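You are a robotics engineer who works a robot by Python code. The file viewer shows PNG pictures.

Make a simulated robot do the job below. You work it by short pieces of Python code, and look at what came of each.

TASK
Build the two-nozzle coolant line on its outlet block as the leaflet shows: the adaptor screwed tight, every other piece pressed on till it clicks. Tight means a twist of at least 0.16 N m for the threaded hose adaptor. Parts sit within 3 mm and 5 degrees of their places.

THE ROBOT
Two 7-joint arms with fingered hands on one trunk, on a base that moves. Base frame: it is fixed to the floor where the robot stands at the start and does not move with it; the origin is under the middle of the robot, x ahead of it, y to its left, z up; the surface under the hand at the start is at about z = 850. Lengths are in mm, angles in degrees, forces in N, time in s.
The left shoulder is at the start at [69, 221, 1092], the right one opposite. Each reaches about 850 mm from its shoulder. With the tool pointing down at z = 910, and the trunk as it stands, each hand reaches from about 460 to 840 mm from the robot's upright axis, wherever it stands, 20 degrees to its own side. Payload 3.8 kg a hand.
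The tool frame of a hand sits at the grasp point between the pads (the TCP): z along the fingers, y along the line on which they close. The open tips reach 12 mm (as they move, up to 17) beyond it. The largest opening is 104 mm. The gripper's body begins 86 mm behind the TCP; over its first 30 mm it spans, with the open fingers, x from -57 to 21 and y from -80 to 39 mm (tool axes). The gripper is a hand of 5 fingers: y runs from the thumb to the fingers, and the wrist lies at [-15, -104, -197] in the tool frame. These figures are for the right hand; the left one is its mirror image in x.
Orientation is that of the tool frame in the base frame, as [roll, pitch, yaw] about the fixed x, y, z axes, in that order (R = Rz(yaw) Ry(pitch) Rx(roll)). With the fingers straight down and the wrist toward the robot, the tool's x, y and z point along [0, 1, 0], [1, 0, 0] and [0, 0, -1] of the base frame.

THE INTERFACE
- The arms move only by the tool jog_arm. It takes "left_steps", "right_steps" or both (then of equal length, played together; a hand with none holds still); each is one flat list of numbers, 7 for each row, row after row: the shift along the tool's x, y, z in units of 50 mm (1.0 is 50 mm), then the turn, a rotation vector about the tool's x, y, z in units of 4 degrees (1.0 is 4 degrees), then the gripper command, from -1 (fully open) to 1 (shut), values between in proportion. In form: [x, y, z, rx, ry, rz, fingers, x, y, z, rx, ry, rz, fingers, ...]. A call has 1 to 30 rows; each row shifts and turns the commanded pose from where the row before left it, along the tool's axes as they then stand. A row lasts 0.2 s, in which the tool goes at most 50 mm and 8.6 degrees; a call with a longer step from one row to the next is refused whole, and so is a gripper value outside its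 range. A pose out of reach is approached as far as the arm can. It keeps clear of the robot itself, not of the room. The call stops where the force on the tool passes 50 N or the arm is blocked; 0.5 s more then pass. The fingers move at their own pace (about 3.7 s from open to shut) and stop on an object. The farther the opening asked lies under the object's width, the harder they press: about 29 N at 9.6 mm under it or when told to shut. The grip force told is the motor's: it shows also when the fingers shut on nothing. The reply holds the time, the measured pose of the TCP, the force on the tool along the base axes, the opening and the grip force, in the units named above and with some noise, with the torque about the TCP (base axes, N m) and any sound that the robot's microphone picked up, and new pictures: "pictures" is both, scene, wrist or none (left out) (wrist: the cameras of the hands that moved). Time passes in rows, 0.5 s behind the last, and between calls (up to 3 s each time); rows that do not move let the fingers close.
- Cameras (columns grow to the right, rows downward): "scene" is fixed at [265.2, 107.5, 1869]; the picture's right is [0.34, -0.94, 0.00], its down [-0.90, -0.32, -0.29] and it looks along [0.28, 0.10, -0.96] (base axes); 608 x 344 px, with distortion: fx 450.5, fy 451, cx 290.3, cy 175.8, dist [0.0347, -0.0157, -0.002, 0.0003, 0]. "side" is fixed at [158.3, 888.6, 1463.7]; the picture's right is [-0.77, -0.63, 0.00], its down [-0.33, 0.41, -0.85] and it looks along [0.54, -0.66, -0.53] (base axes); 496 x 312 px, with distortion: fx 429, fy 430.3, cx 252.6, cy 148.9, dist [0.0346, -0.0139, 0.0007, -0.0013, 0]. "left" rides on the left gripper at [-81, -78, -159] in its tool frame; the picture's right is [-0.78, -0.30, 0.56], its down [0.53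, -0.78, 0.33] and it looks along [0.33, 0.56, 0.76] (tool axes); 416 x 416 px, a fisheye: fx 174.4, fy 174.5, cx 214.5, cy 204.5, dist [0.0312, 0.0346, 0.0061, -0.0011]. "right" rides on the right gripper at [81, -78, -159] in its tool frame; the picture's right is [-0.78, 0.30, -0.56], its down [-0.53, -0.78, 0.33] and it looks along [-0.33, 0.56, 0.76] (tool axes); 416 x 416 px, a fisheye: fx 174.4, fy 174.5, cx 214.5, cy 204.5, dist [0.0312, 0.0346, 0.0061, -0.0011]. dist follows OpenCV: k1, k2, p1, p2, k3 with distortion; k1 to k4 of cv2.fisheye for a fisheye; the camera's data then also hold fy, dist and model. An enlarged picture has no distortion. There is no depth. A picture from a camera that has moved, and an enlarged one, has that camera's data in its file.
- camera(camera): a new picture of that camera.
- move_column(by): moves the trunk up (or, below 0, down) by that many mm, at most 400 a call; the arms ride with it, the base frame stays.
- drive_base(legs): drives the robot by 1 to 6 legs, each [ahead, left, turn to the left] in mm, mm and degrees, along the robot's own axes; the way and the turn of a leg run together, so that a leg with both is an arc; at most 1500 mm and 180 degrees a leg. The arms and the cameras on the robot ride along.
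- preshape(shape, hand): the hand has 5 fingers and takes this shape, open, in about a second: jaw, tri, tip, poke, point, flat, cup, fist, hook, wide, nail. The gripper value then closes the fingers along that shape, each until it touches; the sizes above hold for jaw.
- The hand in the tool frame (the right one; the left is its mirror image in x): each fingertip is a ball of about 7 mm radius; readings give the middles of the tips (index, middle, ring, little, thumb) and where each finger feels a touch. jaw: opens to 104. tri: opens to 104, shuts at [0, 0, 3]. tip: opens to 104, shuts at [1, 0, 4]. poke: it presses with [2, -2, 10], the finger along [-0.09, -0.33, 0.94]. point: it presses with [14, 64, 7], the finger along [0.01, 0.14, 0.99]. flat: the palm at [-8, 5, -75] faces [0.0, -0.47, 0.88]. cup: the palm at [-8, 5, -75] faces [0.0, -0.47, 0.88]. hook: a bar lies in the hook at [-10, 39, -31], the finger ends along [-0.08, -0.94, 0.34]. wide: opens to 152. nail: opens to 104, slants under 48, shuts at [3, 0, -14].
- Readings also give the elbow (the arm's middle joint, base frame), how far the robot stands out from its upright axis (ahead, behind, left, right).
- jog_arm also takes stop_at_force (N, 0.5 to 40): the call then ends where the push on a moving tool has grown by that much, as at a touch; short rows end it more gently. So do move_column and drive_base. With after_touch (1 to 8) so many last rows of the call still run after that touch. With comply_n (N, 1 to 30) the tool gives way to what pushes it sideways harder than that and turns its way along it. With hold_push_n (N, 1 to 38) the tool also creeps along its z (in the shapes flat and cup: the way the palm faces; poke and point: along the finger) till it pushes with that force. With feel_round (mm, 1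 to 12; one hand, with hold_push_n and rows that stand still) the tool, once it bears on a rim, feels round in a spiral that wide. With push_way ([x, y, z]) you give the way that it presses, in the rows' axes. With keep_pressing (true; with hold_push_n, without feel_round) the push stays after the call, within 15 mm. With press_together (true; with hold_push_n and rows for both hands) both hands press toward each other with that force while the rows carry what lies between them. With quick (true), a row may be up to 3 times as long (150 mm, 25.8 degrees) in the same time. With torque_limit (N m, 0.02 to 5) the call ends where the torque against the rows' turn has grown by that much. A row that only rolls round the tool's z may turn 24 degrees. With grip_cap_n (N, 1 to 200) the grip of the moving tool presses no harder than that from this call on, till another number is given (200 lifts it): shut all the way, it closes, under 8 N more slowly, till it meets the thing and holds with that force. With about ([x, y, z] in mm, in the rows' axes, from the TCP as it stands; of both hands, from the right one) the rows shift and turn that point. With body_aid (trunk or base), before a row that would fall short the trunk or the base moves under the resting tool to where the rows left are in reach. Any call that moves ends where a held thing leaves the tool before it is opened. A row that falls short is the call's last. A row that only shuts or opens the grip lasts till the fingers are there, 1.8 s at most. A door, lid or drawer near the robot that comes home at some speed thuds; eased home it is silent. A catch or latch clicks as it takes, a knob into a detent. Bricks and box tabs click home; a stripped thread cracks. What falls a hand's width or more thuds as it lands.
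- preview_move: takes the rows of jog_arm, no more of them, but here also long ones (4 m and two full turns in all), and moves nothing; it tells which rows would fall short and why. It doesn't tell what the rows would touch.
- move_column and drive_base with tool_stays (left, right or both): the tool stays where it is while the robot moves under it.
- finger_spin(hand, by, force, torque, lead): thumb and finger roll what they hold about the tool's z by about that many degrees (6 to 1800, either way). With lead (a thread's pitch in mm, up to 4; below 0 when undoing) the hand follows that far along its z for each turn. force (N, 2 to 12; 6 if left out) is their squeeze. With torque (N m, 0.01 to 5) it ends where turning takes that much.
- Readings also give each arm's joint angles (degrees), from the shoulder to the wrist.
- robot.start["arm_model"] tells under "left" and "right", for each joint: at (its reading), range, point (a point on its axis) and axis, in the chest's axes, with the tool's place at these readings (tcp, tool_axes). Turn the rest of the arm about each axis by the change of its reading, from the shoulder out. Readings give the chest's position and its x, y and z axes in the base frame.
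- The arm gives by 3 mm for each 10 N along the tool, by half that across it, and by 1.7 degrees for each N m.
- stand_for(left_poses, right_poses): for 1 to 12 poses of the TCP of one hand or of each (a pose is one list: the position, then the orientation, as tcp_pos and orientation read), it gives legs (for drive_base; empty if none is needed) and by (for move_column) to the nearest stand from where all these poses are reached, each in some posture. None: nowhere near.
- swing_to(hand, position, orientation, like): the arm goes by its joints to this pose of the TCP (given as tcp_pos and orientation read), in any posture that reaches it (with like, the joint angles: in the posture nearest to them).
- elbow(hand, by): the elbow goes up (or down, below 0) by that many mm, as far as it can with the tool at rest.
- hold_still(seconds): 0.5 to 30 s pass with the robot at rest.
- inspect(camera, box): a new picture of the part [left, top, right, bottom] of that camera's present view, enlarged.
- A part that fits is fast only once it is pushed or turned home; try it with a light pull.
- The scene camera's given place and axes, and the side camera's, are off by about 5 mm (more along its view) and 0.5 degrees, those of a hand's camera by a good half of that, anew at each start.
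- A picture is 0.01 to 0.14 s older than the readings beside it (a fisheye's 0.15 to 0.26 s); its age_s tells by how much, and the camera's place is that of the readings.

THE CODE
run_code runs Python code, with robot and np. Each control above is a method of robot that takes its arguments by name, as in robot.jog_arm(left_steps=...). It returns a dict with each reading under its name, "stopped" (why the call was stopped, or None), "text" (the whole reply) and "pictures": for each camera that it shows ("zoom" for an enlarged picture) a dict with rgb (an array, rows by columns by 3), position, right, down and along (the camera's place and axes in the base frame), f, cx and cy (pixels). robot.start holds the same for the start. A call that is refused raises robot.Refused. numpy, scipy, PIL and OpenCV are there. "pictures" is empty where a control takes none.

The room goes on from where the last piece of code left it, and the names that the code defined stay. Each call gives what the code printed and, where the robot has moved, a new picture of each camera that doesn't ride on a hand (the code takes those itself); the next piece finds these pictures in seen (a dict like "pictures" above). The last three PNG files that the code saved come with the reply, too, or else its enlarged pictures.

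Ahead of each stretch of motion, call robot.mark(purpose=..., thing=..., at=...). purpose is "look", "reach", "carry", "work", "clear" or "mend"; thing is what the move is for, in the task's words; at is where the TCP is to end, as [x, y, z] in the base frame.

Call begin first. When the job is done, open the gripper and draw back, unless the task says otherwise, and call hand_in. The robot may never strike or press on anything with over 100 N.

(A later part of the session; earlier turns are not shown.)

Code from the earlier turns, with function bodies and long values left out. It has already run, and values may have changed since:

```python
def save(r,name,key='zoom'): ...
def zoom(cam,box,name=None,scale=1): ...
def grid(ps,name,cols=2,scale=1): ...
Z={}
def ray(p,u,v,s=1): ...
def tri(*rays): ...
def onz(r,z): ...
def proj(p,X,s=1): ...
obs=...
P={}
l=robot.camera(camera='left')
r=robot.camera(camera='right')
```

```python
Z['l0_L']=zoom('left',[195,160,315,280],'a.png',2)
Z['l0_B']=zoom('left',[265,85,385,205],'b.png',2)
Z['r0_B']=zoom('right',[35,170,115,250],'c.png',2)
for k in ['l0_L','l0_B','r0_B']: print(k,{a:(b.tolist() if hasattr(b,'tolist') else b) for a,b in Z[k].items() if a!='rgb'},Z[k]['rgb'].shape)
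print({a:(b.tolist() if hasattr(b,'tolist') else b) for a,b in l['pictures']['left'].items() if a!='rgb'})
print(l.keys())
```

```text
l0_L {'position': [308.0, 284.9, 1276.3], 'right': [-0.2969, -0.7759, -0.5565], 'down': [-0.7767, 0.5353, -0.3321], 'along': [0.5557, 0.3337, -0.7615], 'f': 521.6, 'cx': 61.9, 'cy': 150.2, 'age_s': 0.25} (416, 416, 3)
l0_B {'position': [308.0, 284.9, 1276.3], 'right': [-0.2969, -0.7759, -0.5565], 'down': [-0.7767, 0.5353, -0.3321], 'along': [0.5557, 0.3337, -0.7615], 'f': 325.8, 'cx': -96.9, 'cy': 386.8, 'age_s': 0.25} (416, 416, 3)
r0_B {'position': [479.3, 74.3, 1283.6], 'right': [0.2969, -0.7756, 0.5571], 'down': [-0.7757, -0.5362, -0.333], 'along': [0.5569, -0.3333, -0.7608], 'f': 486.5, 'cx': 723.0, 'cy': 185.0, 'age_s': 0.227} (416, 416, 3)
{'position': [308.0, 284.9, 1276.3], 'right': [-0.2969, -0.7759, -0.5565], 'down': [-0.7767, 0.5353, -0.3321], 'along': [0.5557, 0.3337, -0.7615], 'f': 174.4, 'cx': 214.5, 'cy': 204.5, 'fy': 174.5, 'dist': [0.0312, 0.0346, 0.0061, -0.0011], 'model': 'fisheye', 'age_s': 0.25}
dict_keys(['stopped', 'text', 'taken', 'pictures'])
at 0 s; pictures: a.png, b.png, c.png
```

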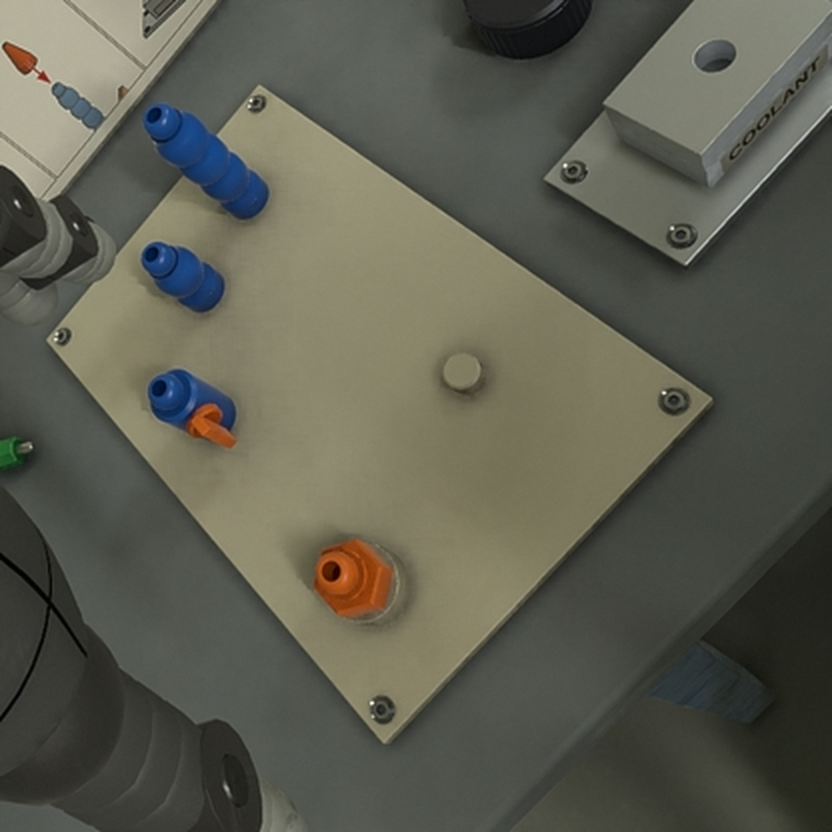

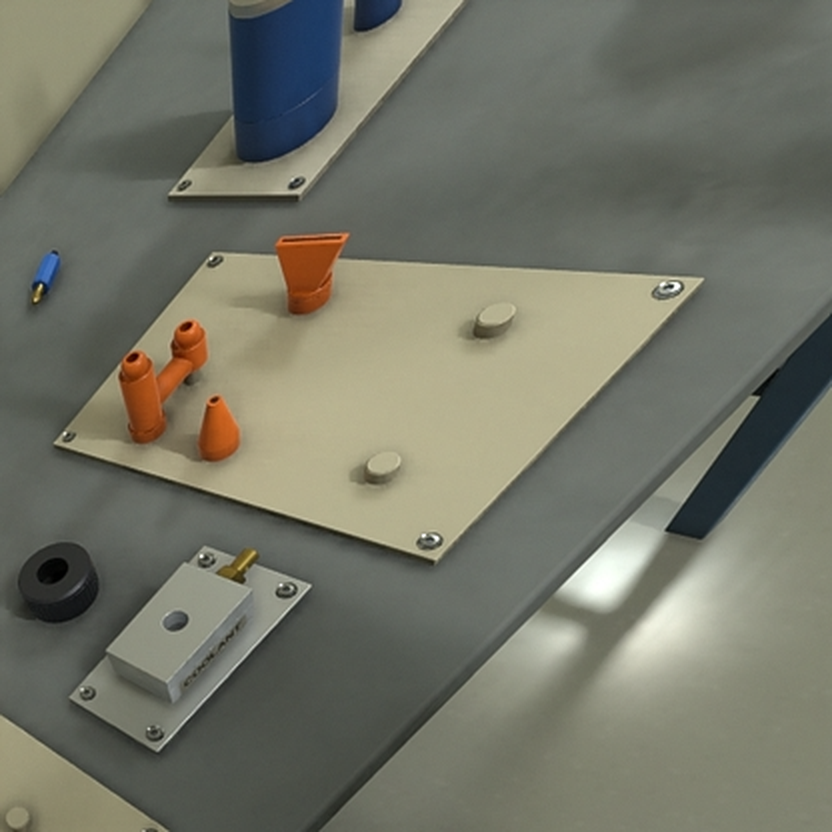

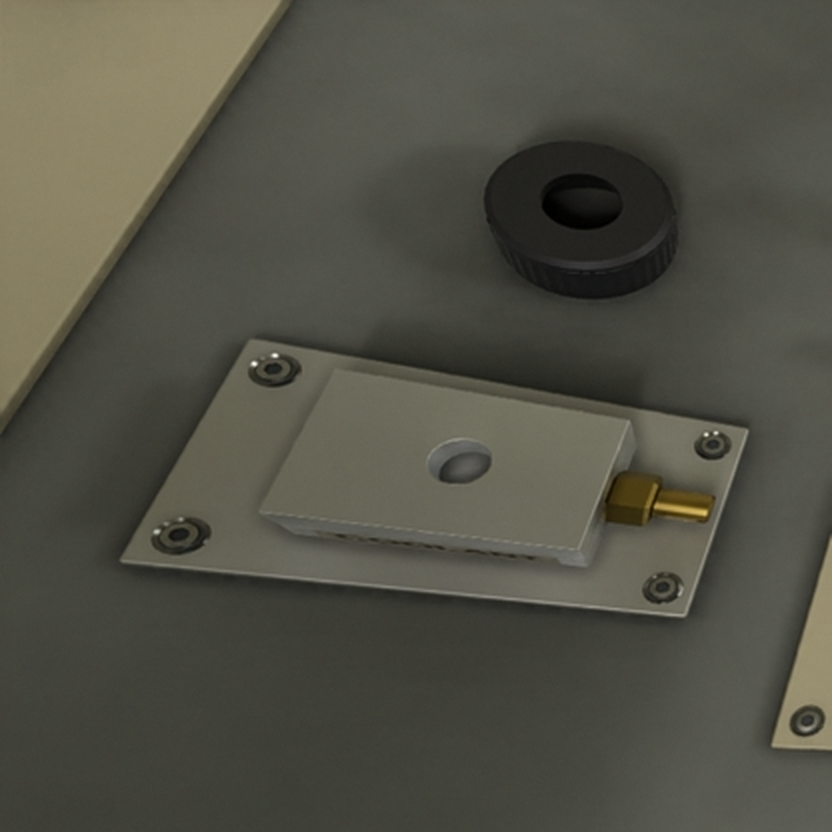

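```python
Z['r0_R']=zoom('right',[100,158,200,278],'a.png',2)
Z['r0_L']=zoom('right',[5,115,75,175],'b.png',2)
Z['l0_V']=zoom('left',[208,204,244,240],'c.png',2)
```

```text
at 0 s; pictures: a.png, b.png, c.png
```

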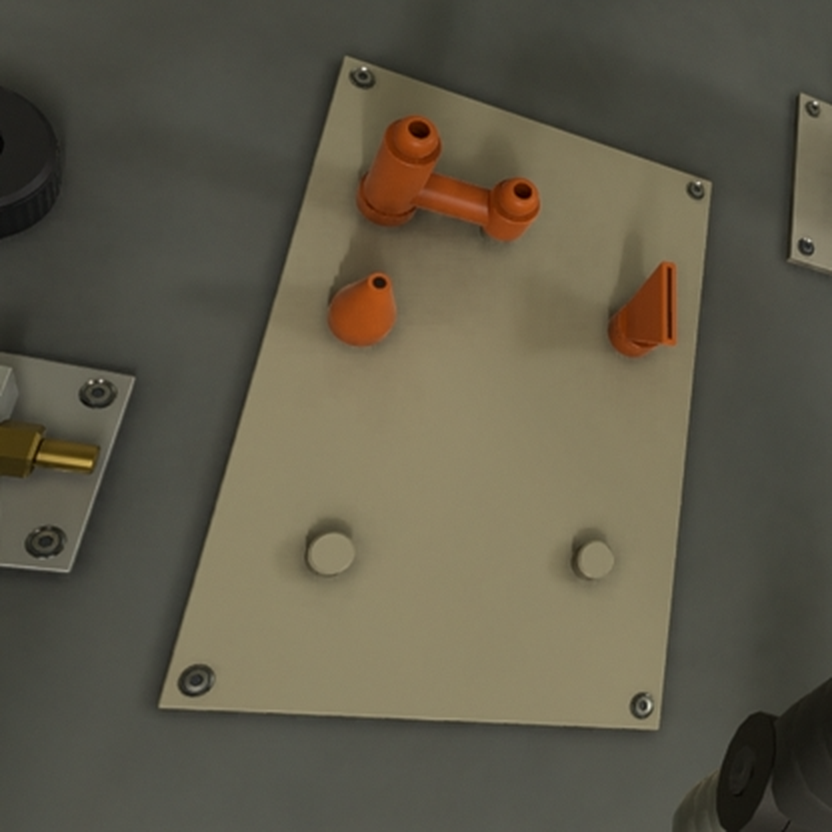

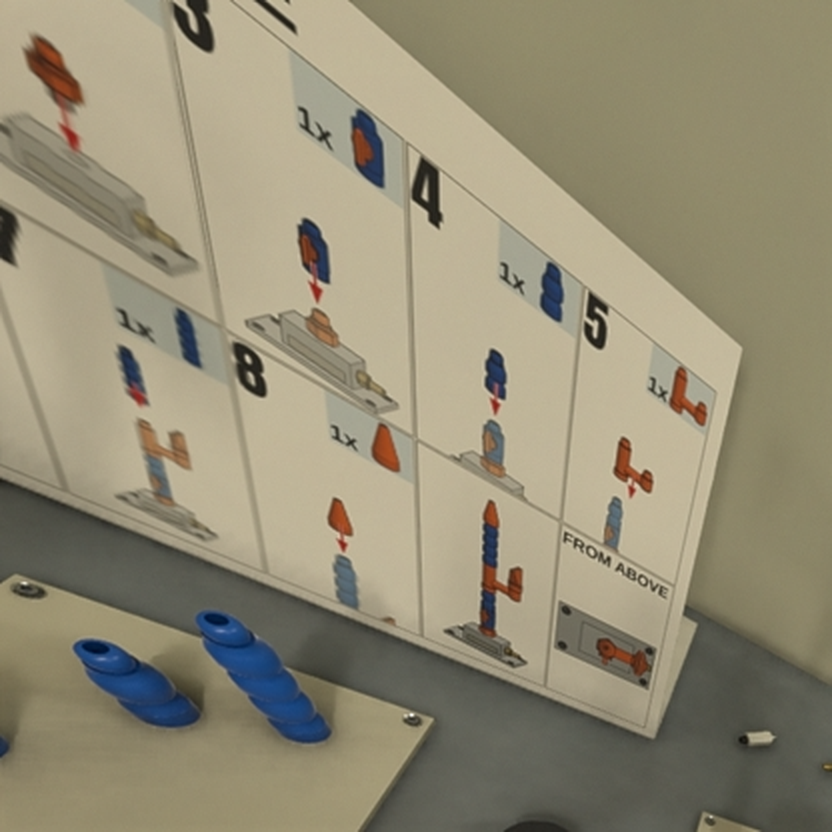

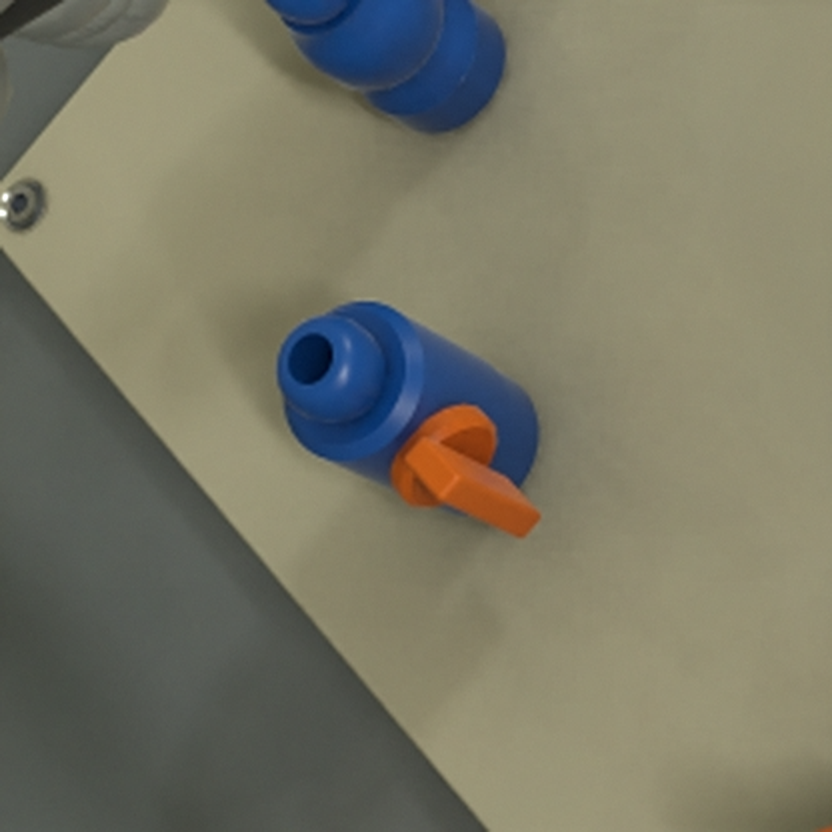

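```python
from scipy.spatial.transform import Rotation as Rot
from scipy.optimize import least_squares
OBS=[]
for k,(a,b) in obs.items():
    if k=='flat_B': continue
    OBS+= [(k,)+a,(k,)+b]
def add(v,**kw):
    for k,(x,y) in kw.items(): OBS.append((k,v,x,y))
add('sB',bscr_BR=(895,301))
add('sR2',Rscr_FL=(248,557),Rpeg=(404,325))
add('l0_L',long=(156,115),short=(152,257),valve=(159,388),adapt=(331,571),Lscr_BR=(256,102),Lscr_BL=(61,335),Lscr_FL=(381,708),Lscr_FR=(674,399),Lpeg=(462,370),hole=(714,56),bscr_BL=(573,170),bscr_FL=(682,234))
add('l0_B',hole=(175,621),bscr_BL=(86,692),bscr_FL=(154,732),bscr_BR=(206,558),bscr_FR=(286,589),tee=(133,358),tee2=(189,326),cone=(215,400),Rscr_BL=(68,436),Rscr_BR=(215,260),Rscr_FR=(668,288),Rscr_FL=(429,540),Rpeg=(383,463))
add('r0_B',hole=(459,461),bscr_BL=(273,369),bscr_FL=(179,534),bscr_BR=(713,444),bscr_FR=(662,586),blk_BL=(335,369),blk_FL=(258,513),blk_BR=(630,420),blk_FR=(579,551))
add('r0_R',tee=(419,129),tee2=(522,190),cone=(379,282),Rscr_BL=(362,76),Rscr_BR=(696,189),Rscr_FL=(196,680),Rscr_FR=(643,705),Rpeg=(331,553))
add('r0_L',long=(214,620),short=(95,648),Lscr_BR=(412,718))
def camof(v): return {'s':'scene','d':'side','l':'left','r':'right'}[v[0]]
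CAMS=['scene','side','left','right']
CORR={c:np.zeros(6) for c in CAMS}
def corr(p,c,par=None):
    par=CORR[c] if par is None else par
    A=np.array([p['right'],p['down'],p['along']]).T
    B=A@Rot.from_rotvec(np.radians(par[3:])).as_matrix()
    q=dict(p); q['position']=p['position']+A@par[:3]; q['right'],q['down'],q['along']=B.T
    return q
def C(v): return corr(Z[v],camof(v))
EXTRA=[]
def bundle(verbose=True):
    names=sorted({o[0] for o in OBS})
    names=[n for n in names if len({o[1] for o in OBS if o[0]==n})>1]
    for n in names:
        if n not in P: P[n]=tri(*[ray(C(o[1]),o[2],o[3],2) for o in OBS if o[0]==n])[0]
    ob=[o for o in OBS if o[0] in names]
    poses=sorted({o[1].split('_')[0] for o in ob if o[1][0] in 'lr'})
    x0=np.concatenate([CORR[c] for c in CAMS]+[P[n] for n in names]+[np.zeros(6) for _ in poses])
    def f(x):
        cs={c:x[6*i:6*i+6] for i,c in enumerate(CAMS)}
        ps={n:x[24+3*i:27+3*i] for i,n in enumerate(names)}
        o0=24+3*len(names)
        pn={n:x[o0+6*i:o0+6*i+6] for i,n in enumerate(poses)}
        V={v:corr(Z[v],camof(v),cs[camof(v)]+(pn[v.split('_')[0]] if v[0] in 'lr' else 0)) for v in {o[1] for o in ob}}
        R=[(proj(V[v],ps[n],2)-[a,b])/1.0 for n,v,a,b in ob]
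        for c in CAMS:
            s=np.array([3,3,5,.3,.3,.3])*(1 if c in('scene','side') else .55)
            R.append(cs[c]/s)
        for n in poses: R.append(pn[n]/np.array([.3,.3,.3,.05,.05,.05]))
        for g in (['Lscr_BL','Lscr_BR','Lscr_FL','Lscr_FR','Rscr_BL','Rscr_BR','Rscr_FL','Rscr_FR'],['hole','blk_FL','blk_FR','blk_BL','blk_BR']):
            z=np.array([ps[n][2] for n in g if n in ps]); R.append((z-z.mean())/0.15)
        for e in EXTRA: R.append(e(cs,ps))
        return np.concatenate(R)
    s=least_squares(f,x0)
    cov=np.linalg.inv(s.jac.T@s.jac); sd=np.sqrt(np.diag(cov))
    for i,c in enumerate(CAMS): CORR[c]=s.x[6*i:6*i+6]; print(c,CORR[c],sd[6*i:6*i+6])
    for i,n in enumerate(names):
        P[n]=s.x[24+3*i:27+3*i]
        if verbose is True or (verbose and n in verbose): print(n,P[n],sd[24+3*i:27+3*i])
    res=s.fun[:2*len(ob)].reshape(-1,2); print('rms',res.std())
    for o,e in zip(ob,res):
        if np.abs(e).max()>2.5: print(' big',o,e)
bundle()
```

```text
scene [-0.06  1.16  1.93  0.23 -0.19 -0.3 ] [1.91 1.76 2.83 0.1  0.11 0.1 ]
side [ 1.42  2.53  0.34 -0.03 -0.19  0.02] [1.98 1.76 3.08 0.05 0.1  0.08]
left [-0.27  0.05  0.01  0.02 -0.   -0.17] [1.23 1.23 1.58 0.1  0.1  0.09]
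right [ 0.84 -0.8  -0.4  -0.28  0.08  0.22] [1.31 1.23 1.74 0.11 0.11 0.1 ]
Lcor_BL [626.9  523.69 851.11] [1.96 1.86 2.72]
Lcor_FL [370.78 434.26 850.32] [1.44 1.51 2.7 ]
Lpeg [484.78 335.59 860.69] [1.55 1.33 2.66]
Lscr_BL [621.7  512.73 853.12] [1.95 1.82 2.68]
Lscr_BR [675.5  358.77 853.14] [2.1  1.48 2.68]
Lscr_FL [381.96 429.11 853.11] [1.43 1.49 2.68]
Lscr_FR [435.69 275.09 853.13] [1.46 1.25 2.68]
Rcor_BL [752.73 162.46 851.02] [2.42 1.49 2.72]
Rcor_BR [812.13  -8.05 851.18] [2.76 1.91 2.76]
Rpeg [561.4   53.71 860.86] [1.8  1.57 2.82]
Rscr_BL [747.52 151.43 853.09] [2.4  1.49 2.68]
Rscr_BR [801.11  -2.42 853.1 ] [2.69 1.88 2.69]
Rscr_FL [507.82  68.08 853.11] [1.64 1.52 2.68]
Rscr_FR [561.5  -85.69 853.12] [1.87 2.1  2.68]
adapt [426.46 411.69 893.76] [1.45 1.44 2.52]
blk_BL [543.5  233.29 881.43] [1.67 1.27 2.57]
blk_BR [566.55 167.43 881.41] [1.75 1.33 2.57]
blk_FL [502.25 219.   881.44] [1.57 1.26 2.57]
blk_FR [525.22 153.02 881.53] [1.64 1.33 2.57]
bscr_BL [540.76 255.28 853.21] [1.68 1.28 2.68]
bscr_BR [577.6  148.82 853.71] [1.83 1.38 2.91]
bscr_FL [491.06 237.86 853.25] [1.57 1.26 2.68]
bscr_FR [528.28 131.63 853.24] [1.68 1.38 2.7 ]
cone [649.09  93.54 893.76] [2.03 1.49 2.55]
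hole [534.52 193.48 881.53] [1.65 1.28 2.57]
long [627.1  385.67 942.37] [1.87 1.46 2.34]
short [594.8  427.27 901.95] [1.8  1.55 2.5 ]
tee [701.04 113.2  918.09] [2.19 1.47 2.45]
tee2 [716.3   69.28 896.34] [2.29 1.59 2.55]
valve [530.73 448.14 902.14] [1.64 1.57 2.49]
rms 0.5345108874044838
 big ('short', 'l0_L', 152, 257) [ 0.02 -2.85]
 big ('tee2', 'l0_B', 189, 326) [-2.81  0.27]
at 0 s; pictures: none, as the robot has not moved
```

```python
def prof(v,axis,u,w):
    # silhouette point -> (radius, z) about a vertical axis
    o,d=ray(C(v),u,w,2); t=((axis[:2]-o[:2])@d[:2])/(d[:2]@d[:2]); X=o+t*d
    return round(float(np.linalg.norm(X[:2]-axis[:2])),1),round(float(X[2]-851.1),1)
print('table az',[np.degrees(np.arctan2(*(P[a]-P[b])[1::-1])) for a,b in [('Lscr_BL','Lscr_FL'),('Rscr_BL','Rscr_FL'),('bscr_BL','bscr_FL'),('bscr_FL','bscr_FR'),('blk_BL','blk_BR')]])
print('adapt ball',prof('dL2',P['adapt'],455,281),prof('dL2',P['adapt'],528,281))
# hex corners top (scene) vs side
for a,b in [((235,319),(434,352)),((229,394),(507,361)),((298,435),(556,332)),((306,282),(421,295))]:
    X,e=tri(ray(C('sL2'),*a,2),ray(C('dL2'),*b,2)); d=X-P['adapt']; print('hex',X-[0,0,851.1],e,np.hypot(*d[:2]),np.degrees(np.arctan2(d[1],d[0])))
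    if b==(507,361): print('bottom',prof('dL2',X,503,401))
print('valve',prof('dL',P['valve'],469,462),prof('dL',P['valve'],563,462),prof('dL',P['valve'],473,560),prof('dL',P['valve'],560,560),prof('dL',P['valve'],487,440))
print('short',[prof('dL',P['short'],*a) for a in [(361,295),(348,352),(432,350),(358,381),(349,400),(434,400)]])
print('long',[prof('dL',P['long'],*a) for a in [(358,118),(440,118),(360,175),(441,175),(362,228),(442,228),(444,280)]])
print('tee',[prof('dR',P['tee'],*a) for a in [(339,260),(327,278),(419,278),(316,450),(417,450),(316,480)]])
print('cone',[prof('dR',P['cone'],*a) for a in [(588,368),(546,488),(651,492),(545,522)]])
# flat nozzle slot ends
e1,_=tri(ray(C('sR'),933,323,2),ray(C('r0_R'),668,267,2),ray(C('dR'),564,106,2)); e2,_2=tri(ray(C('sR'),962,482,2),ray(C('r0_R'),667,338,2),ray(C('l0_B'),342,236,2))
print(e1,e2,_,_2,np.degrees(np.arctan2(*(e1-e2)[1::-1])))
a=onz(ray(C('sR'),933,323,2),897);b=onz(ray(C('sR'),962,482,2),897);print((a+b)/2,np.degrees(np.arctan2(*(a-b)[1::-1])))
print('tee az',np.degrees(np.arctan2(*(P['tee2']-P['tee'])[1::-1])))
Z['d_V']=zoom('side',[228,234,274,268],'a.png',2)
Z['s_V']=zoom('scene',[172,141,216,166],'b.png',2)
```

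```text
table az [np.float64(19.229433135740603), np.float64(19.174123218612596), np.float64(19.32268553499692), np.float64(109.3094279062439), np.float64(109.28330488759735)]
adapt ball (7.6, 35.4) (8.1, 38.2)
hex [429.74 426.99  25.17] [0.25, 0.25] 15.65631152853572 77.89363081335736
hex [415.25 421.16  27.7 ] [0.01, 0.01] 14.67129658119187 139.79290376184122
bottom (0.0, 15.2)
hex [412.49 406.11  25.92] [0.19, 0.19] 15.039144997741252 -158.24366476445445
hex [440.56 416.63  26.87] [0.02, 0.02] 14.943080088981723 19.31490529121116
valve (12.5, 38.3) (12.4, 37.8) (12.0, 1.7) (11.6, 1.2) (7.7, 46.0)
short [(7.6, 46.3), (12.0, 25.4), (11.7, 24.5), (9.6, 14.1), (12.4, 7.1), (11.9, 5.3)]
long [(12.0, 67.6), (11.8, 66.3), (12.1, 46.4), (11.7, 45.0), (12.3, 26.1), (11.5, 24.7), (11.7, 4.3)]
tee [(7.8, 60.5), (10.4, 55.7), (10.6, 56.6), (11.6, 9.0), (11.9, 10.1), (11.4, 0.7)]
cone [(4.2, 42.4), (12.0, 9.4), (12.1, 10.3), (11.7, -0.0)]
[724.46  -0.51 895.93] [692.7  -14.81 897.2 ] [0.41, 0.41, 0.47] [0.62, 0.73, 0.16] 24.243806697031346
[708.36  -8.11 897.  ] 25.48317483317661
tee az -70.83709836800305
at 0 s; pictures: a.png, b.png
```

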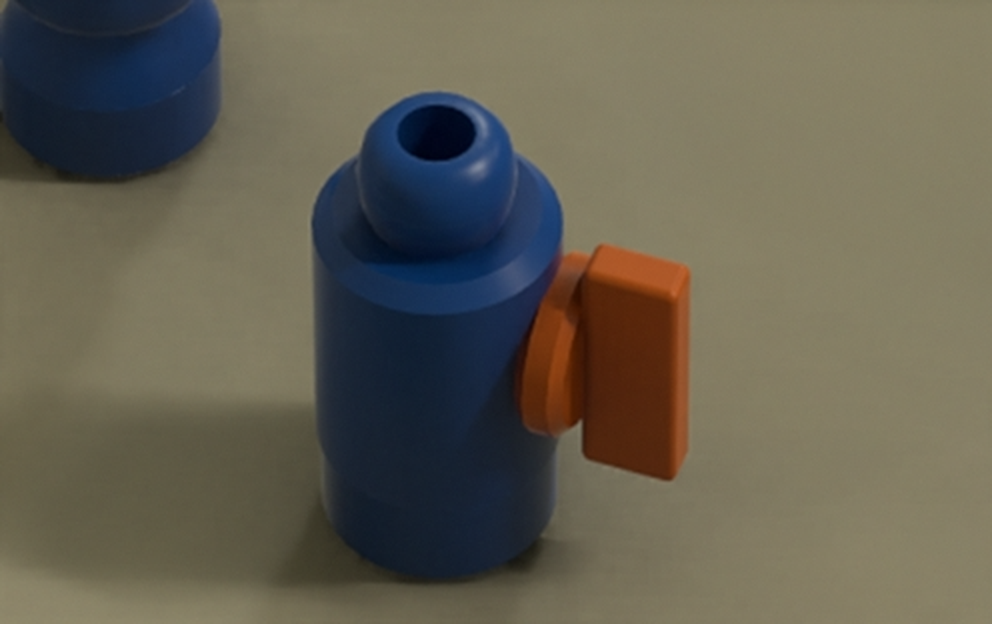

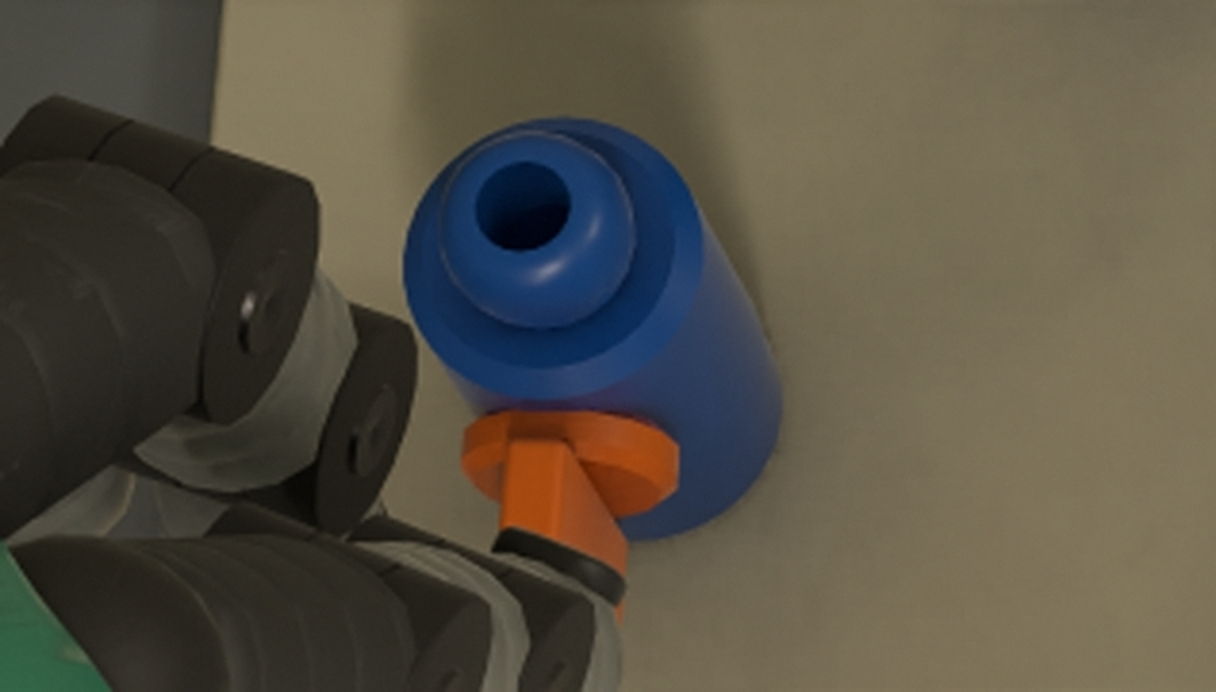

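```python
S=dict(robot.start)
def upd(r):
    for k,v in r.items():
        if k not in('pictures',): S[k]=v
    return r
def Rdown(az): return Rot.from_euler('xyz',[180,0,90+az],degrees=True)
def pose(h): return np.array(S[h+'_tcp_pos'],float),Rot.from_euler('xyz',S[h+'_orientation'],degrees=True)
def gcmd(gap): return float(np.clip(1-gap/52,-1,1))
def rows_from(p0,R0,seq):
    out=[];p,R=p0,R0
    for q,Q,g in seq:
        out+=list(R.inv().apply(np.array(q)-p)/50)+list(np.degrees((R.inv()*Q).as_rotvec())/4)+[g]
        p,R=np.array(q,float),Q
    return [float(x) for x in out]
def prev(h,seq):
    p,R=pose(h)
    r=robot.preview_move(**{h+'_steps':rows_from(p,R,[(q,Rdown(a),0) for q,a in seq])}); print(r['text'])
H=P['hole']
prev('left',[((426,412,940),-10.7),((426,412,873),-10.7),((426,412,930),-10.7),((534,193,930),-10.7),((534,193,890),-10.7),((534,193,890),-60),((534,193,890),-100),((531,448,950),-70),((531,448,875),-70),((534,193,960),-70),((595,427,875),-50),((534,193,1000),-50),((627,386,900),-50),((534,193,1120),-50)])
prev('right',[((701,113,960),19),((701,113,885),19),((534,193,1050),19),((534,193,1010),19),((708,-8,900),25),((708,-8,862),25),((549,150,1060),19),((649,93,862),19),((534,193,1170),19),((534,193,1120),19),((534,193,1120),60),((549,150,1060),109)])
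```

```text
every row is in reach
left fingertips at the last pose, as now bent (base frame): [[567.0, 145.0, 1118.0], [580.0, 156.0, 1117.0], [594.0, 166.0, 1121.0], [604.0, 178.0, 1140.0], [496.0, 239.0, 1119.0]]
right hand would fall short: row 12 (row 12: joint 7 at its end (1 is at the shoulder); short by 76.0 mm and 51.0 degrees; another posture of the arm reaches the last pose; with body_aid the robot looks for a place from which the rows are in reach)
right fingertips at the last pose, as now bent (base frame): [[525.0, 203.0, 1057.0], [540.0, 209.0, 1056.0], [556.0, 215.0, 1060.0], [571.0, 218.0, 1079.0], [568.0, 94.0, 1058.0]]
at 0 s; pictures: scene, side
```

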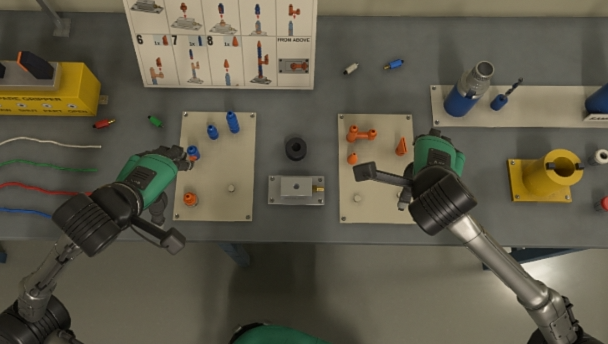

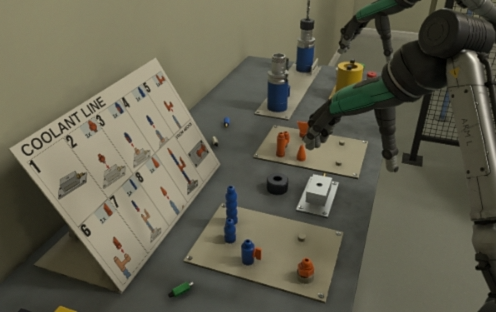

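```python
from scipy.spatial.transform import Slerp
G={'left':-1.0,'right':-1.0}
CMD={h:pose(h) for h in G}
def brief(r,h):
    print('t',r.get('t'),'stop',r['stopped'],'|',*[f"{k}={np.array(r[h+'_'+k]).tolist()}" for k in ['tcp_pos','orientation','ft_force','wrist_torque','finger_gap','gripper_force']])
    for ln in r['text'].split('\n'):
        k=ln.split(':')[0]
        if k not in robot.start: print('   ',ln)
def bez(pts,n=400):
    pts=np.array(pts,float); t=np.linspace(0,1,n)[:,None,None]; Q=np.repeat(pts[None],n,0)
    while Q.shape[1]>1: Q=Q[:,:-1]*(1-t)+Q[:,1:]*t
    return Q[:,0]
def plan(h,ctrl,R1=None,g1=None,n=None,v=30,start=None,gspan=(0,1),rspan=(0,1)):
    p0,R0=start or CMD[h]; R1=R0 if R1 is None else R1; g0=G[h]; g1=g0 if g1 is None else g1
    c=bez([p0]+list(ctrl)); s=np.r_[0,np.cumsum(np.linalg.norm(np.diff(c,axis=0),axis=1))]+np.linspace(0,1e-6,len(c))
    ang=np.degrees((R0.inv()*R1).magnitude())
    if n is None: n=int(max(2,np.ceil(1.5*s[-1]/v),np.ceil(1.5*ang/7/(rspan[1]-rspan[0]))))
    sl=Slerp([0,1],Rot.concatenate([R0,R1])); seq=[]
    for i in range(1,n+1):
        t=i/n; u=t*t*(3-2*t)
        q=np.array([np.interp(u*s[-1],s,c[:,k]) for k in range(3)])
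        seq.append((q,sl(float(np.clip((u-rspan[0])/(rspan[1]-rspan[0]),0,1))),g0+(g1-g0)*float(np.clip((t-gspan[0])/(gspan[1]-gspan[0]),0,1))))
    return seq
def run(h,seq,start=None,**kw):
    p0,R0=start or CMD[h]
    r=upd(robot.jog_arm(**{h+'_steps':rows_from(p0,R0,seq)},**kw))
    G[h]=seq[-1][2]
    CMD[h]=(np.array(seq[-1][0],float),seq[-1][1]) if not r['stopped'] and not any(k in kw for k in('hold_push_n','comply_n')) else pose(h)
    brief(r,h); return r
def go(h,ctrl,R1=None,g1=None,n=None,v=30,gspan=(0,1),rspan=(0,1),**kw):
    return run(h,plan(h,ctrl,R1,g1,n,v,gspan=gspan,rspan=rspan),**kw)
def fpix(p,X):
    d=np.array(X)-p['position']; x,y,z=d@p['right'],d@p['down'],d@p['along']
    if p.get('model')=='fisheye':
        th=np.arctan2(np.hypot(x,y),z); k=p['dist']; td=th*(1+k[0]*th**2+k[1]*th**4+k[2]*th**6+k[3]*th**8)
        return np.array([p['cx'],p['cy']])+p['f']*td*np.array([x,y])/np.hypot(x,y)
    return np.array([p['cx'],p['cy']])+p['f']*np.array([x,y])/z
def look(cam,X,half,key,name=None):
    p=robot.camera(camera=cam)['pictures'][cam]; u,v=fpix(corr(p,cam),X); Hh,W=p['rgb'].shape[:2]
    hx=half*W/Hh
    box=[int(max(0,u-hx)),int(max(0,v-half)),int(min(W,u+hx)),int(min(Hh,v+half))]
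    Z[key]=zoom(cam,box,name,2); return Z[key]
A=P['adapt']
robot.mark(purpose='reach',thing='threaded hose adaptor',at=[A[0],A[1],875])
r=upd(robot.preshape(shape='tip',hand='left')); print(r['left_fingertips'])
r=go('left',[(A[0],A[1],1010),(A[0],A[1],925)],Rdown(-10.7),gcmd(46))
print(r['text'])
look('left',A+[0,0,0],60,'l1_A','a.png')
look('left',(P['hole']+P['Lscr_FR'])/2,45,'l1_B','b.png')
look('side',A+[0,0,15],28,'d_1','c.png')
```

```text
[[-0.2, 58.3, 3.2], [9.2, -3.8, -42.0], [24.7, -8.0, -49.7], [35.6, -9.9, -55.5], [-0.5, -59.5, 2.1]]
t 3.6 stop None | tcp_pos=[428.1, 412.7, 924.5] orientation=[-180.0, 0.0, 79.4] ft_force=[-0.1, -0.2, 0.2] wrist_torque=[-0.04, -0.02, 0.04] finger_gap=42.3 gripper_force=0.0
    left joints allow a turn about the tool's z of: [100.0, -80.0]
t: 3.6
left_tcp_pos: [428.1, 412.7, 924.5]
left_orientation: [-180.0, 0.0, 79.4]
left_ft_force: [-0.1, -0.2, 0.2]
left_wrist_torque: [-0.04, -0.02, 0.04]
left_finger_gap: 42.3
left_gripper_force: 0.0
left_shape: tip
left_fingertips: [[-0.6, 27.2, 4.2], [9.0, -3.4, -48.2], [25.0, -7.2, -55.6], [36.0, -7.9, -61.1], [0.4, -27.6, 2.3]]
left_joint angles: [4.3, 50.5, 37.2, 124.0, 66.2, -93.6, -1.6]
left_elbow: [67.7, 457.6, 919.2]
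right_tcp_pos: [557.6, -6.1, 1125.1]
right_orientation: [-180.0, -0.1, 90.1]
right_ft_force: [-0.1, 0.1, -0.3]
right_wrist_torque: [0.01, 0.02, 0.01]
right_finger_gap: 103.6
right_gripper_force: 0.0
right_shape: jaw
right_fingertips: [[5.7, 57.6, 2.7], [-11.1, 59.1, 4.1], [-27.6, 58.6, -0.8], [-43.3, 57.8, -18.7], [1.0, -59.0, 1.5]]
right_joint angles: [114.8, 19.0, -67.2, 87.1, -113.9, 102.3, -119.1]
right_elbow: [342.8, -291.4, 1167.5]
left joints allow a turn about the tool's z of: [100.0, -80.0]
trunk travel left (down, up): [-175.0, 281.0]
robot x, y, heading: [1.6, -1.3, 0.3]
stands out: [634.0, 316.0, 526.0, 364.0]
chest position: [30.0, -0.4, 1101.0]
chest axes: [[0.9788, 0.0, -0.205], [0.0, 1.0, -0.0001], [0.205, 0.0001, 0.9788]]
at 4 s; pictures: scene, side, a.png, b.png, c.png
```

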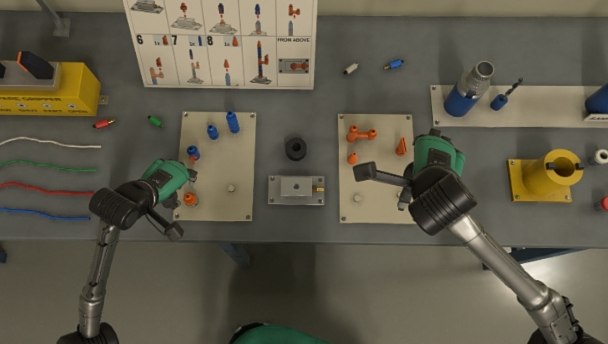

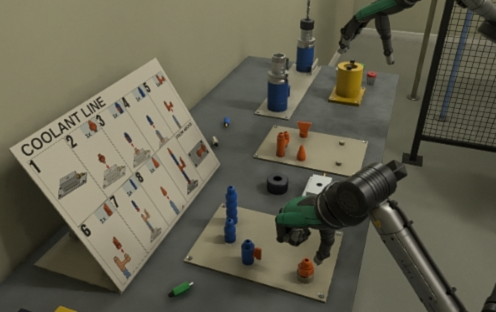

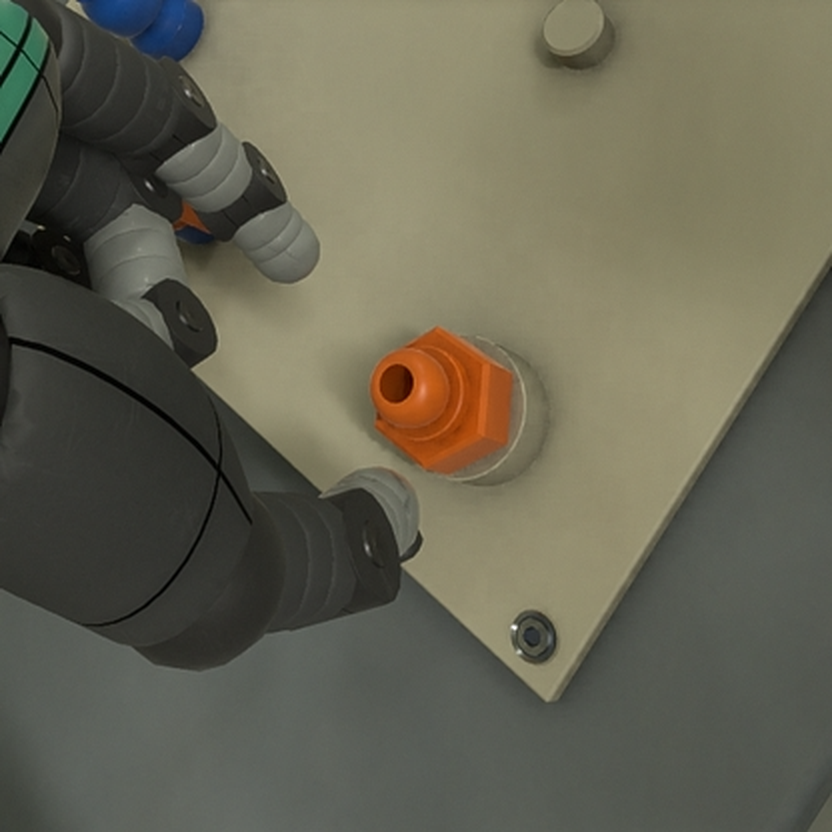

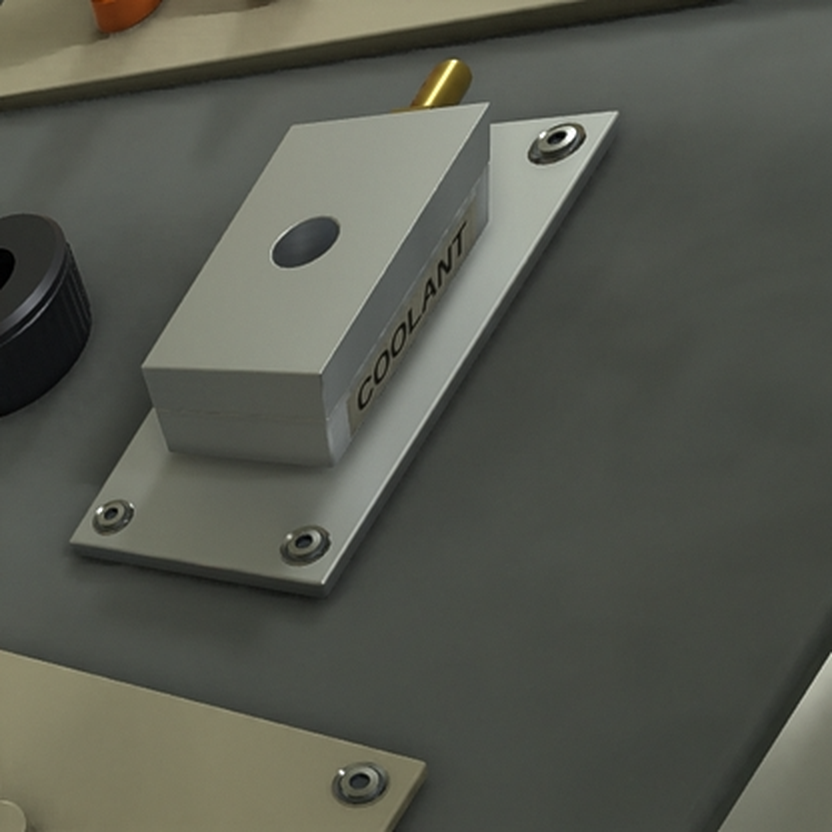

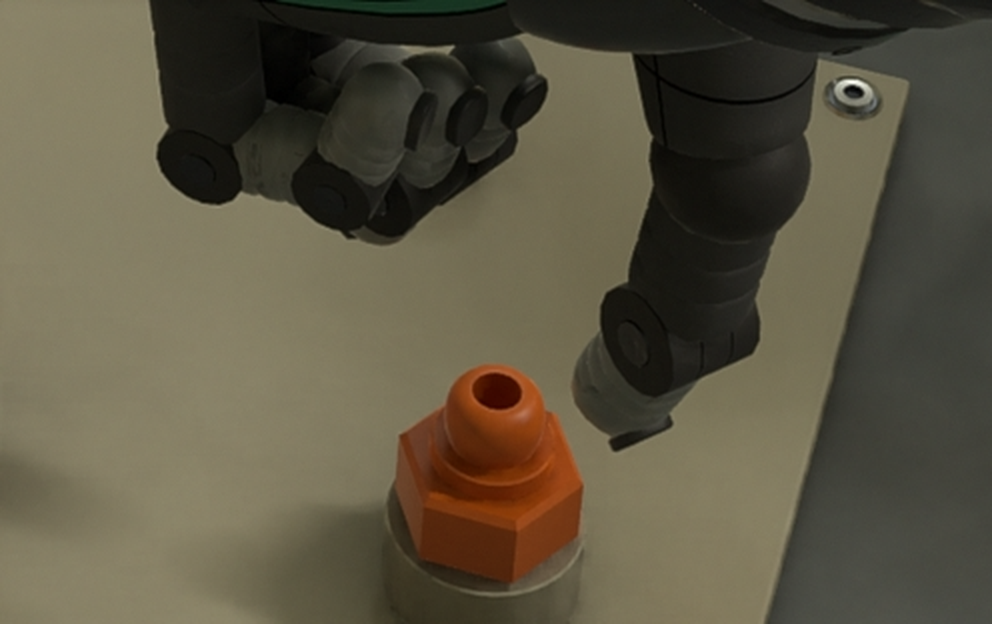

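```python
add('l1_A',adapt=(396,383),Lscr_FL=(532,636),Lpeg=(574,27))
add('l1_B',hole=(306,241),blk_BL=(142,367),blk_FL=(321,374),blk_BR=(292,126),blk_FR=(489,102),bscr_BL=(111,513),bscr_FL=(304,541),bscr_FR=(557,138),Lscr_FR=(360,780))
bundle(['adapt','hole','valve','short','long','Lcor_FL','Lscr_FL'])
print(Z['l1_A']['position'],Z['l1_B']['position'])
p,R=pose('left'); print(R.inv().apply(Z['l1_A']['position']-p)); print(Rdown(0).inv().apply(Z['l0_L']['position']-robot.start['left_tcp_pos']))
for t in S['left_fingertips'][::4]: print(proj(C('l1_A'),p+R.apply(t),2),proj(C('d_1'),p+R.apply(t),2))
print(Z['l1_A']['f'],Z['d_1']['f'])
```

```text
scene [ 0.2   0.68  2.48  0.24 -0.22 -0.3 ] [1.87 1.72 2.09 0.09 0.1  0.09]
side [ 0.84  2.24  0.65 -0.03 -0.2   0.03] [1.75 1.47 2.21 0.05 0.1  0.08]
left [-0.06 -0.32  0.19  0.05 -0.07 -0.17] [1.14 1.17 1.55 0.09 0.09 0.09]
right [ 0.63 -1.28 -0.23 -0.25  0.07  0.24] [1.18 1.19 1.56 0.11 0.1  0.1 ]
Lcor_FL [371.41 434.64 850.71] [1.31 1.25 1.82]
Lscr_FL [382.58 429.53 853.55] [1.3  1.24 1.8 ]
adapt [427.09 412.04 894.15] [1.29 1.21 1.73]
hole [535.01 193.86 881.94] [1.35 1.15 1.74]
long [627.57 386.05 942.74] [1.41 1.25 1.69]
short [595.29 427.65 902.35] [1.41 1.29 1.75]
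valve [531.26 448.5  902.52] [1.35 1.28 1.75]
rms 0.5673502717872604
 big ('short', 'l0_L', 152, 257) [ 0.02 -2.74]
 big ('tee2', 'l0_B', 189, 326) [-2.83  0.28]
[ 335.4  347.4 1083.4] [ 335.4  347.4 1083.4]
[ -81.24  -79.11 -158.9 ]
[ -81.3  -78.6 -159.7]
[283.86 234.4 ] [377.69 173.32]
[365.54 498.8 ] [630.43 363.75]
527.0 2398.0
at 4 s; pictures: none, as the robot has not moved
```

```python
def sync(h):
    CMD[h]=(pose(h)[0],CMD[h][1])
def grip(h,gap,n=1,**kw):
    p,R=CMD[h]; return run(h,[(p,R,gcmd(gap))]*n,**kw)
A=P['adapt']; sync('left')
r=go('left',[(A[0],A[1],900),(A[0],A[1],877.5)],None,gcmd(40),n=5)
look('left',A+[0,0,-15],40,'l2_A','a.png')
look('side',A+[0,0,-10],26,'d_2','b.png')
print(S['left_fingertips'])
```

```text
t 5.0 stop None | tcp_pos=[426.3, 413.3, 878.5] orientation=[-180.0, 0.0, 79.4] ft_force=[0.3, -0.4, 0.5] wrist_torque=[0.02, 0.02, 0.02] finger_gap=40.4 gripper_force=0.1
    left joints allow a turn about the tool's z of: [180.0, -70.0]
[[0.2, 27.6, 3.0], [9.4, -3.4, -47.3], [25.4, -6.8, -55.6], [37.1, -8.1, -62.2], [0.4, -27.6, 2.3]]
at 5 s; pictures: scene, side, a.png, b.png
```

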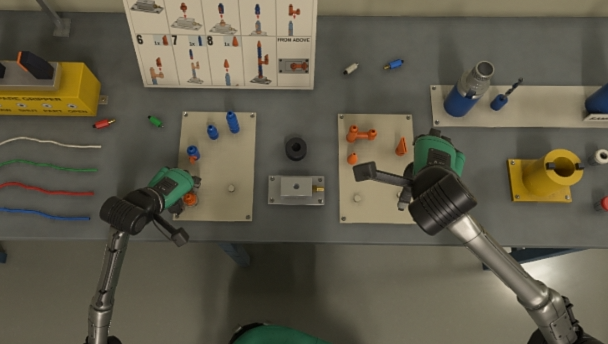

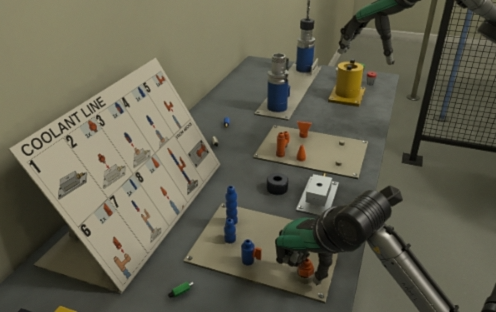

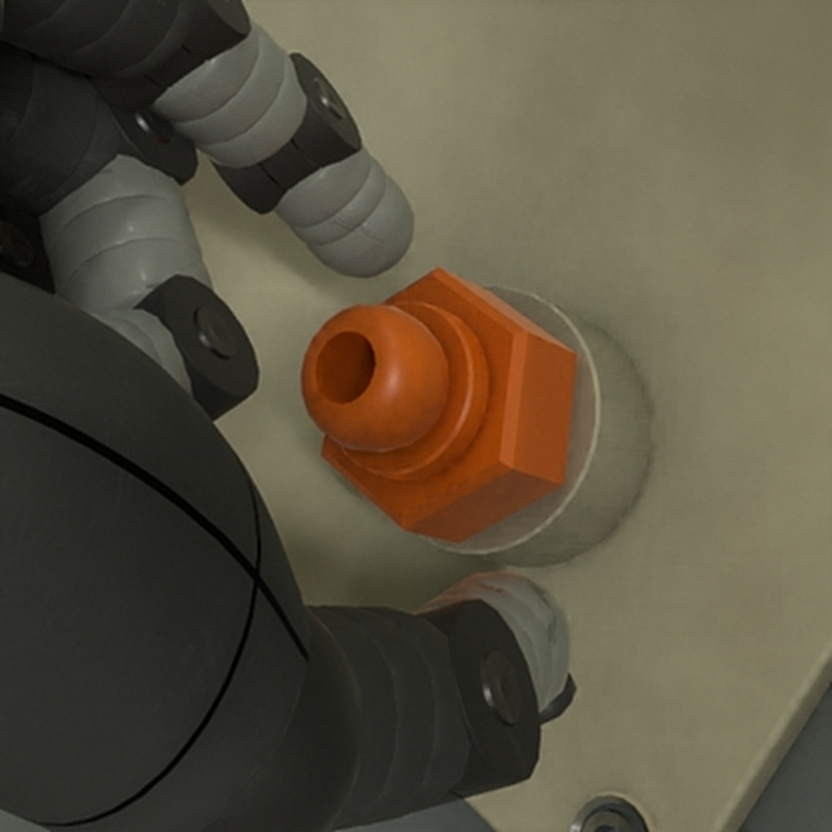

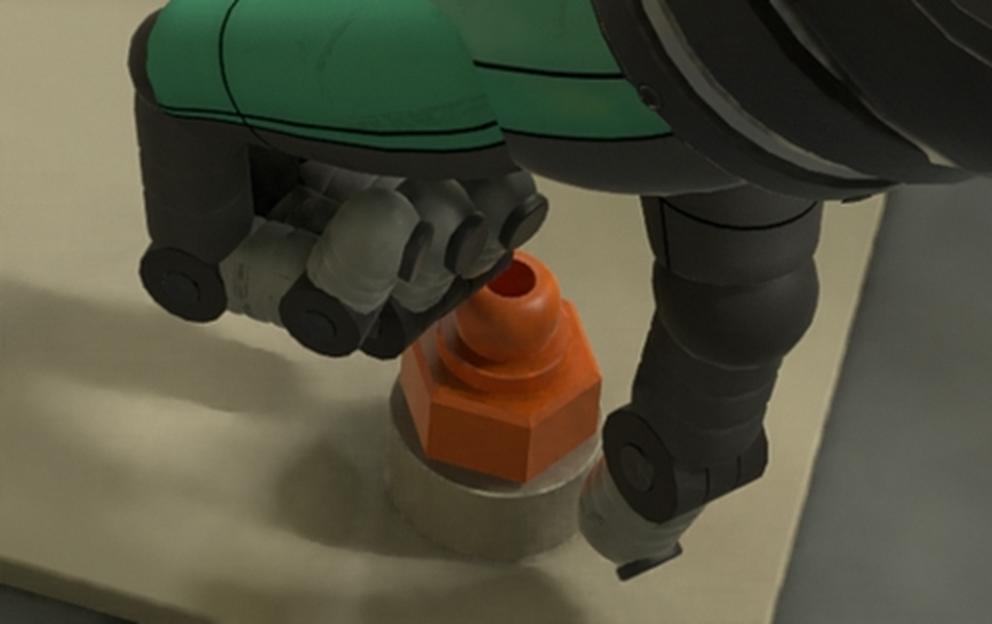

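```python
p,R=pose('left')
print(Z['l2_A']['position'],R.inv().apply(Z['l2_A']['position']-p))
print(proj(C('l2_A'),P['adapt'],2), onz(ray(C('l2_A'),346,368,2),P['adapt'][2]))
for t in S['left_fingertips'][::4]: print(proj(C('l2_A'),p+R.apply(t),2),proj(C('d_2'),p+R.apply(t),2))
print(Z['l2_A']['f'],Z['d_2']['f'])
X,e=tri(ray(C('l2_A'),508,638,2),ray(C('d_2'),631,512,2)); print(R.inv().apply(X-p),e)
print(R.inv().apply(onz(ray(C('l2_A'),359,223,2),p[2]-3.5)-p))
```

```text
[ 335.5  347.2 1038.1] [ -81.67  -77.09 -159.6 ]
[339.34 375.58] [427.23 410.93 894.15]
[359.19 223.5 ] [368.04 269.21]
[502.83 654.84] [635.48 483.06]
846.9 2570.9
[  1.11 -26.33   7.34] [1.56, 1.56]
[ 0.43 27.99  3.5 ]
at 5 s; pictures: none, as the robot has not moved
```

```python
def axes(p): return np.array([p['right'],p['down'],p['along']]).T
MOUNT={}
for h,v in (('left','l0_L'),('right','r0_B')):
    R0=Rot.from_euler('xyz',robot.start[h+'_orientation'],degrees=True)
    MOUNT[h]=(R0.inv().apply(Z[v]['position']-robot.start[h+'_tcp_pos']),R0.inv()*Rot.from_matrix(axes(Z[v])))
def campose(h,p=None):
    p=p or robot.camera(camera=h)['pictures'][h]
    R=Rot.from_matrix(axes(p))*MOUNT[h][1].inv()
    return p['position']-R.apply(MOUNT[h][0]),R
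for v in ['l1_A','l2_A',None]:
    p,R=campose('left',Z[v] if v else None); print(v,p,R.as_euler('xyz',degrees=True))
r=upd(robot.hold_still(seconds=0.5)); brief(r,'left')
p,R=campose('left'); print(p,R.as_euler('xyz',degrees=True))
look('left',A+[0,0,-15],40,'l2_A','a.png');print(proj(C('l2_A'),P['adapt'],2))
```

```text
l1_A [427.31 412.8  923.5 ] [-179.89    0.03   79.39]
l2_A [427.74 412.72 878.44] [179.98  -0.01  79.42]
None [427.74 412.72 878.44] [179.98  -0.01  79.42]
t 5.5 stop None | tcp_pos=[426.3, 413.2, 878.5] orientation=[-179.9, 0.0, 79.4] ft_force=[-0.1, 0.0, -0.2] wrist_torque=[-0.01, -0.04, 0.0] finger_gap=40.5 gripper_force=0.0
    left_mean force: [-0.08, 0.07, 0.33]
    right_mean force: [0.26, 0.21, 0.28]
[427.73 412.59 878.42] [179.98   0.    79.43]
[338.37 376.24]
at 5 s; pictures: scene, side, a.png
```

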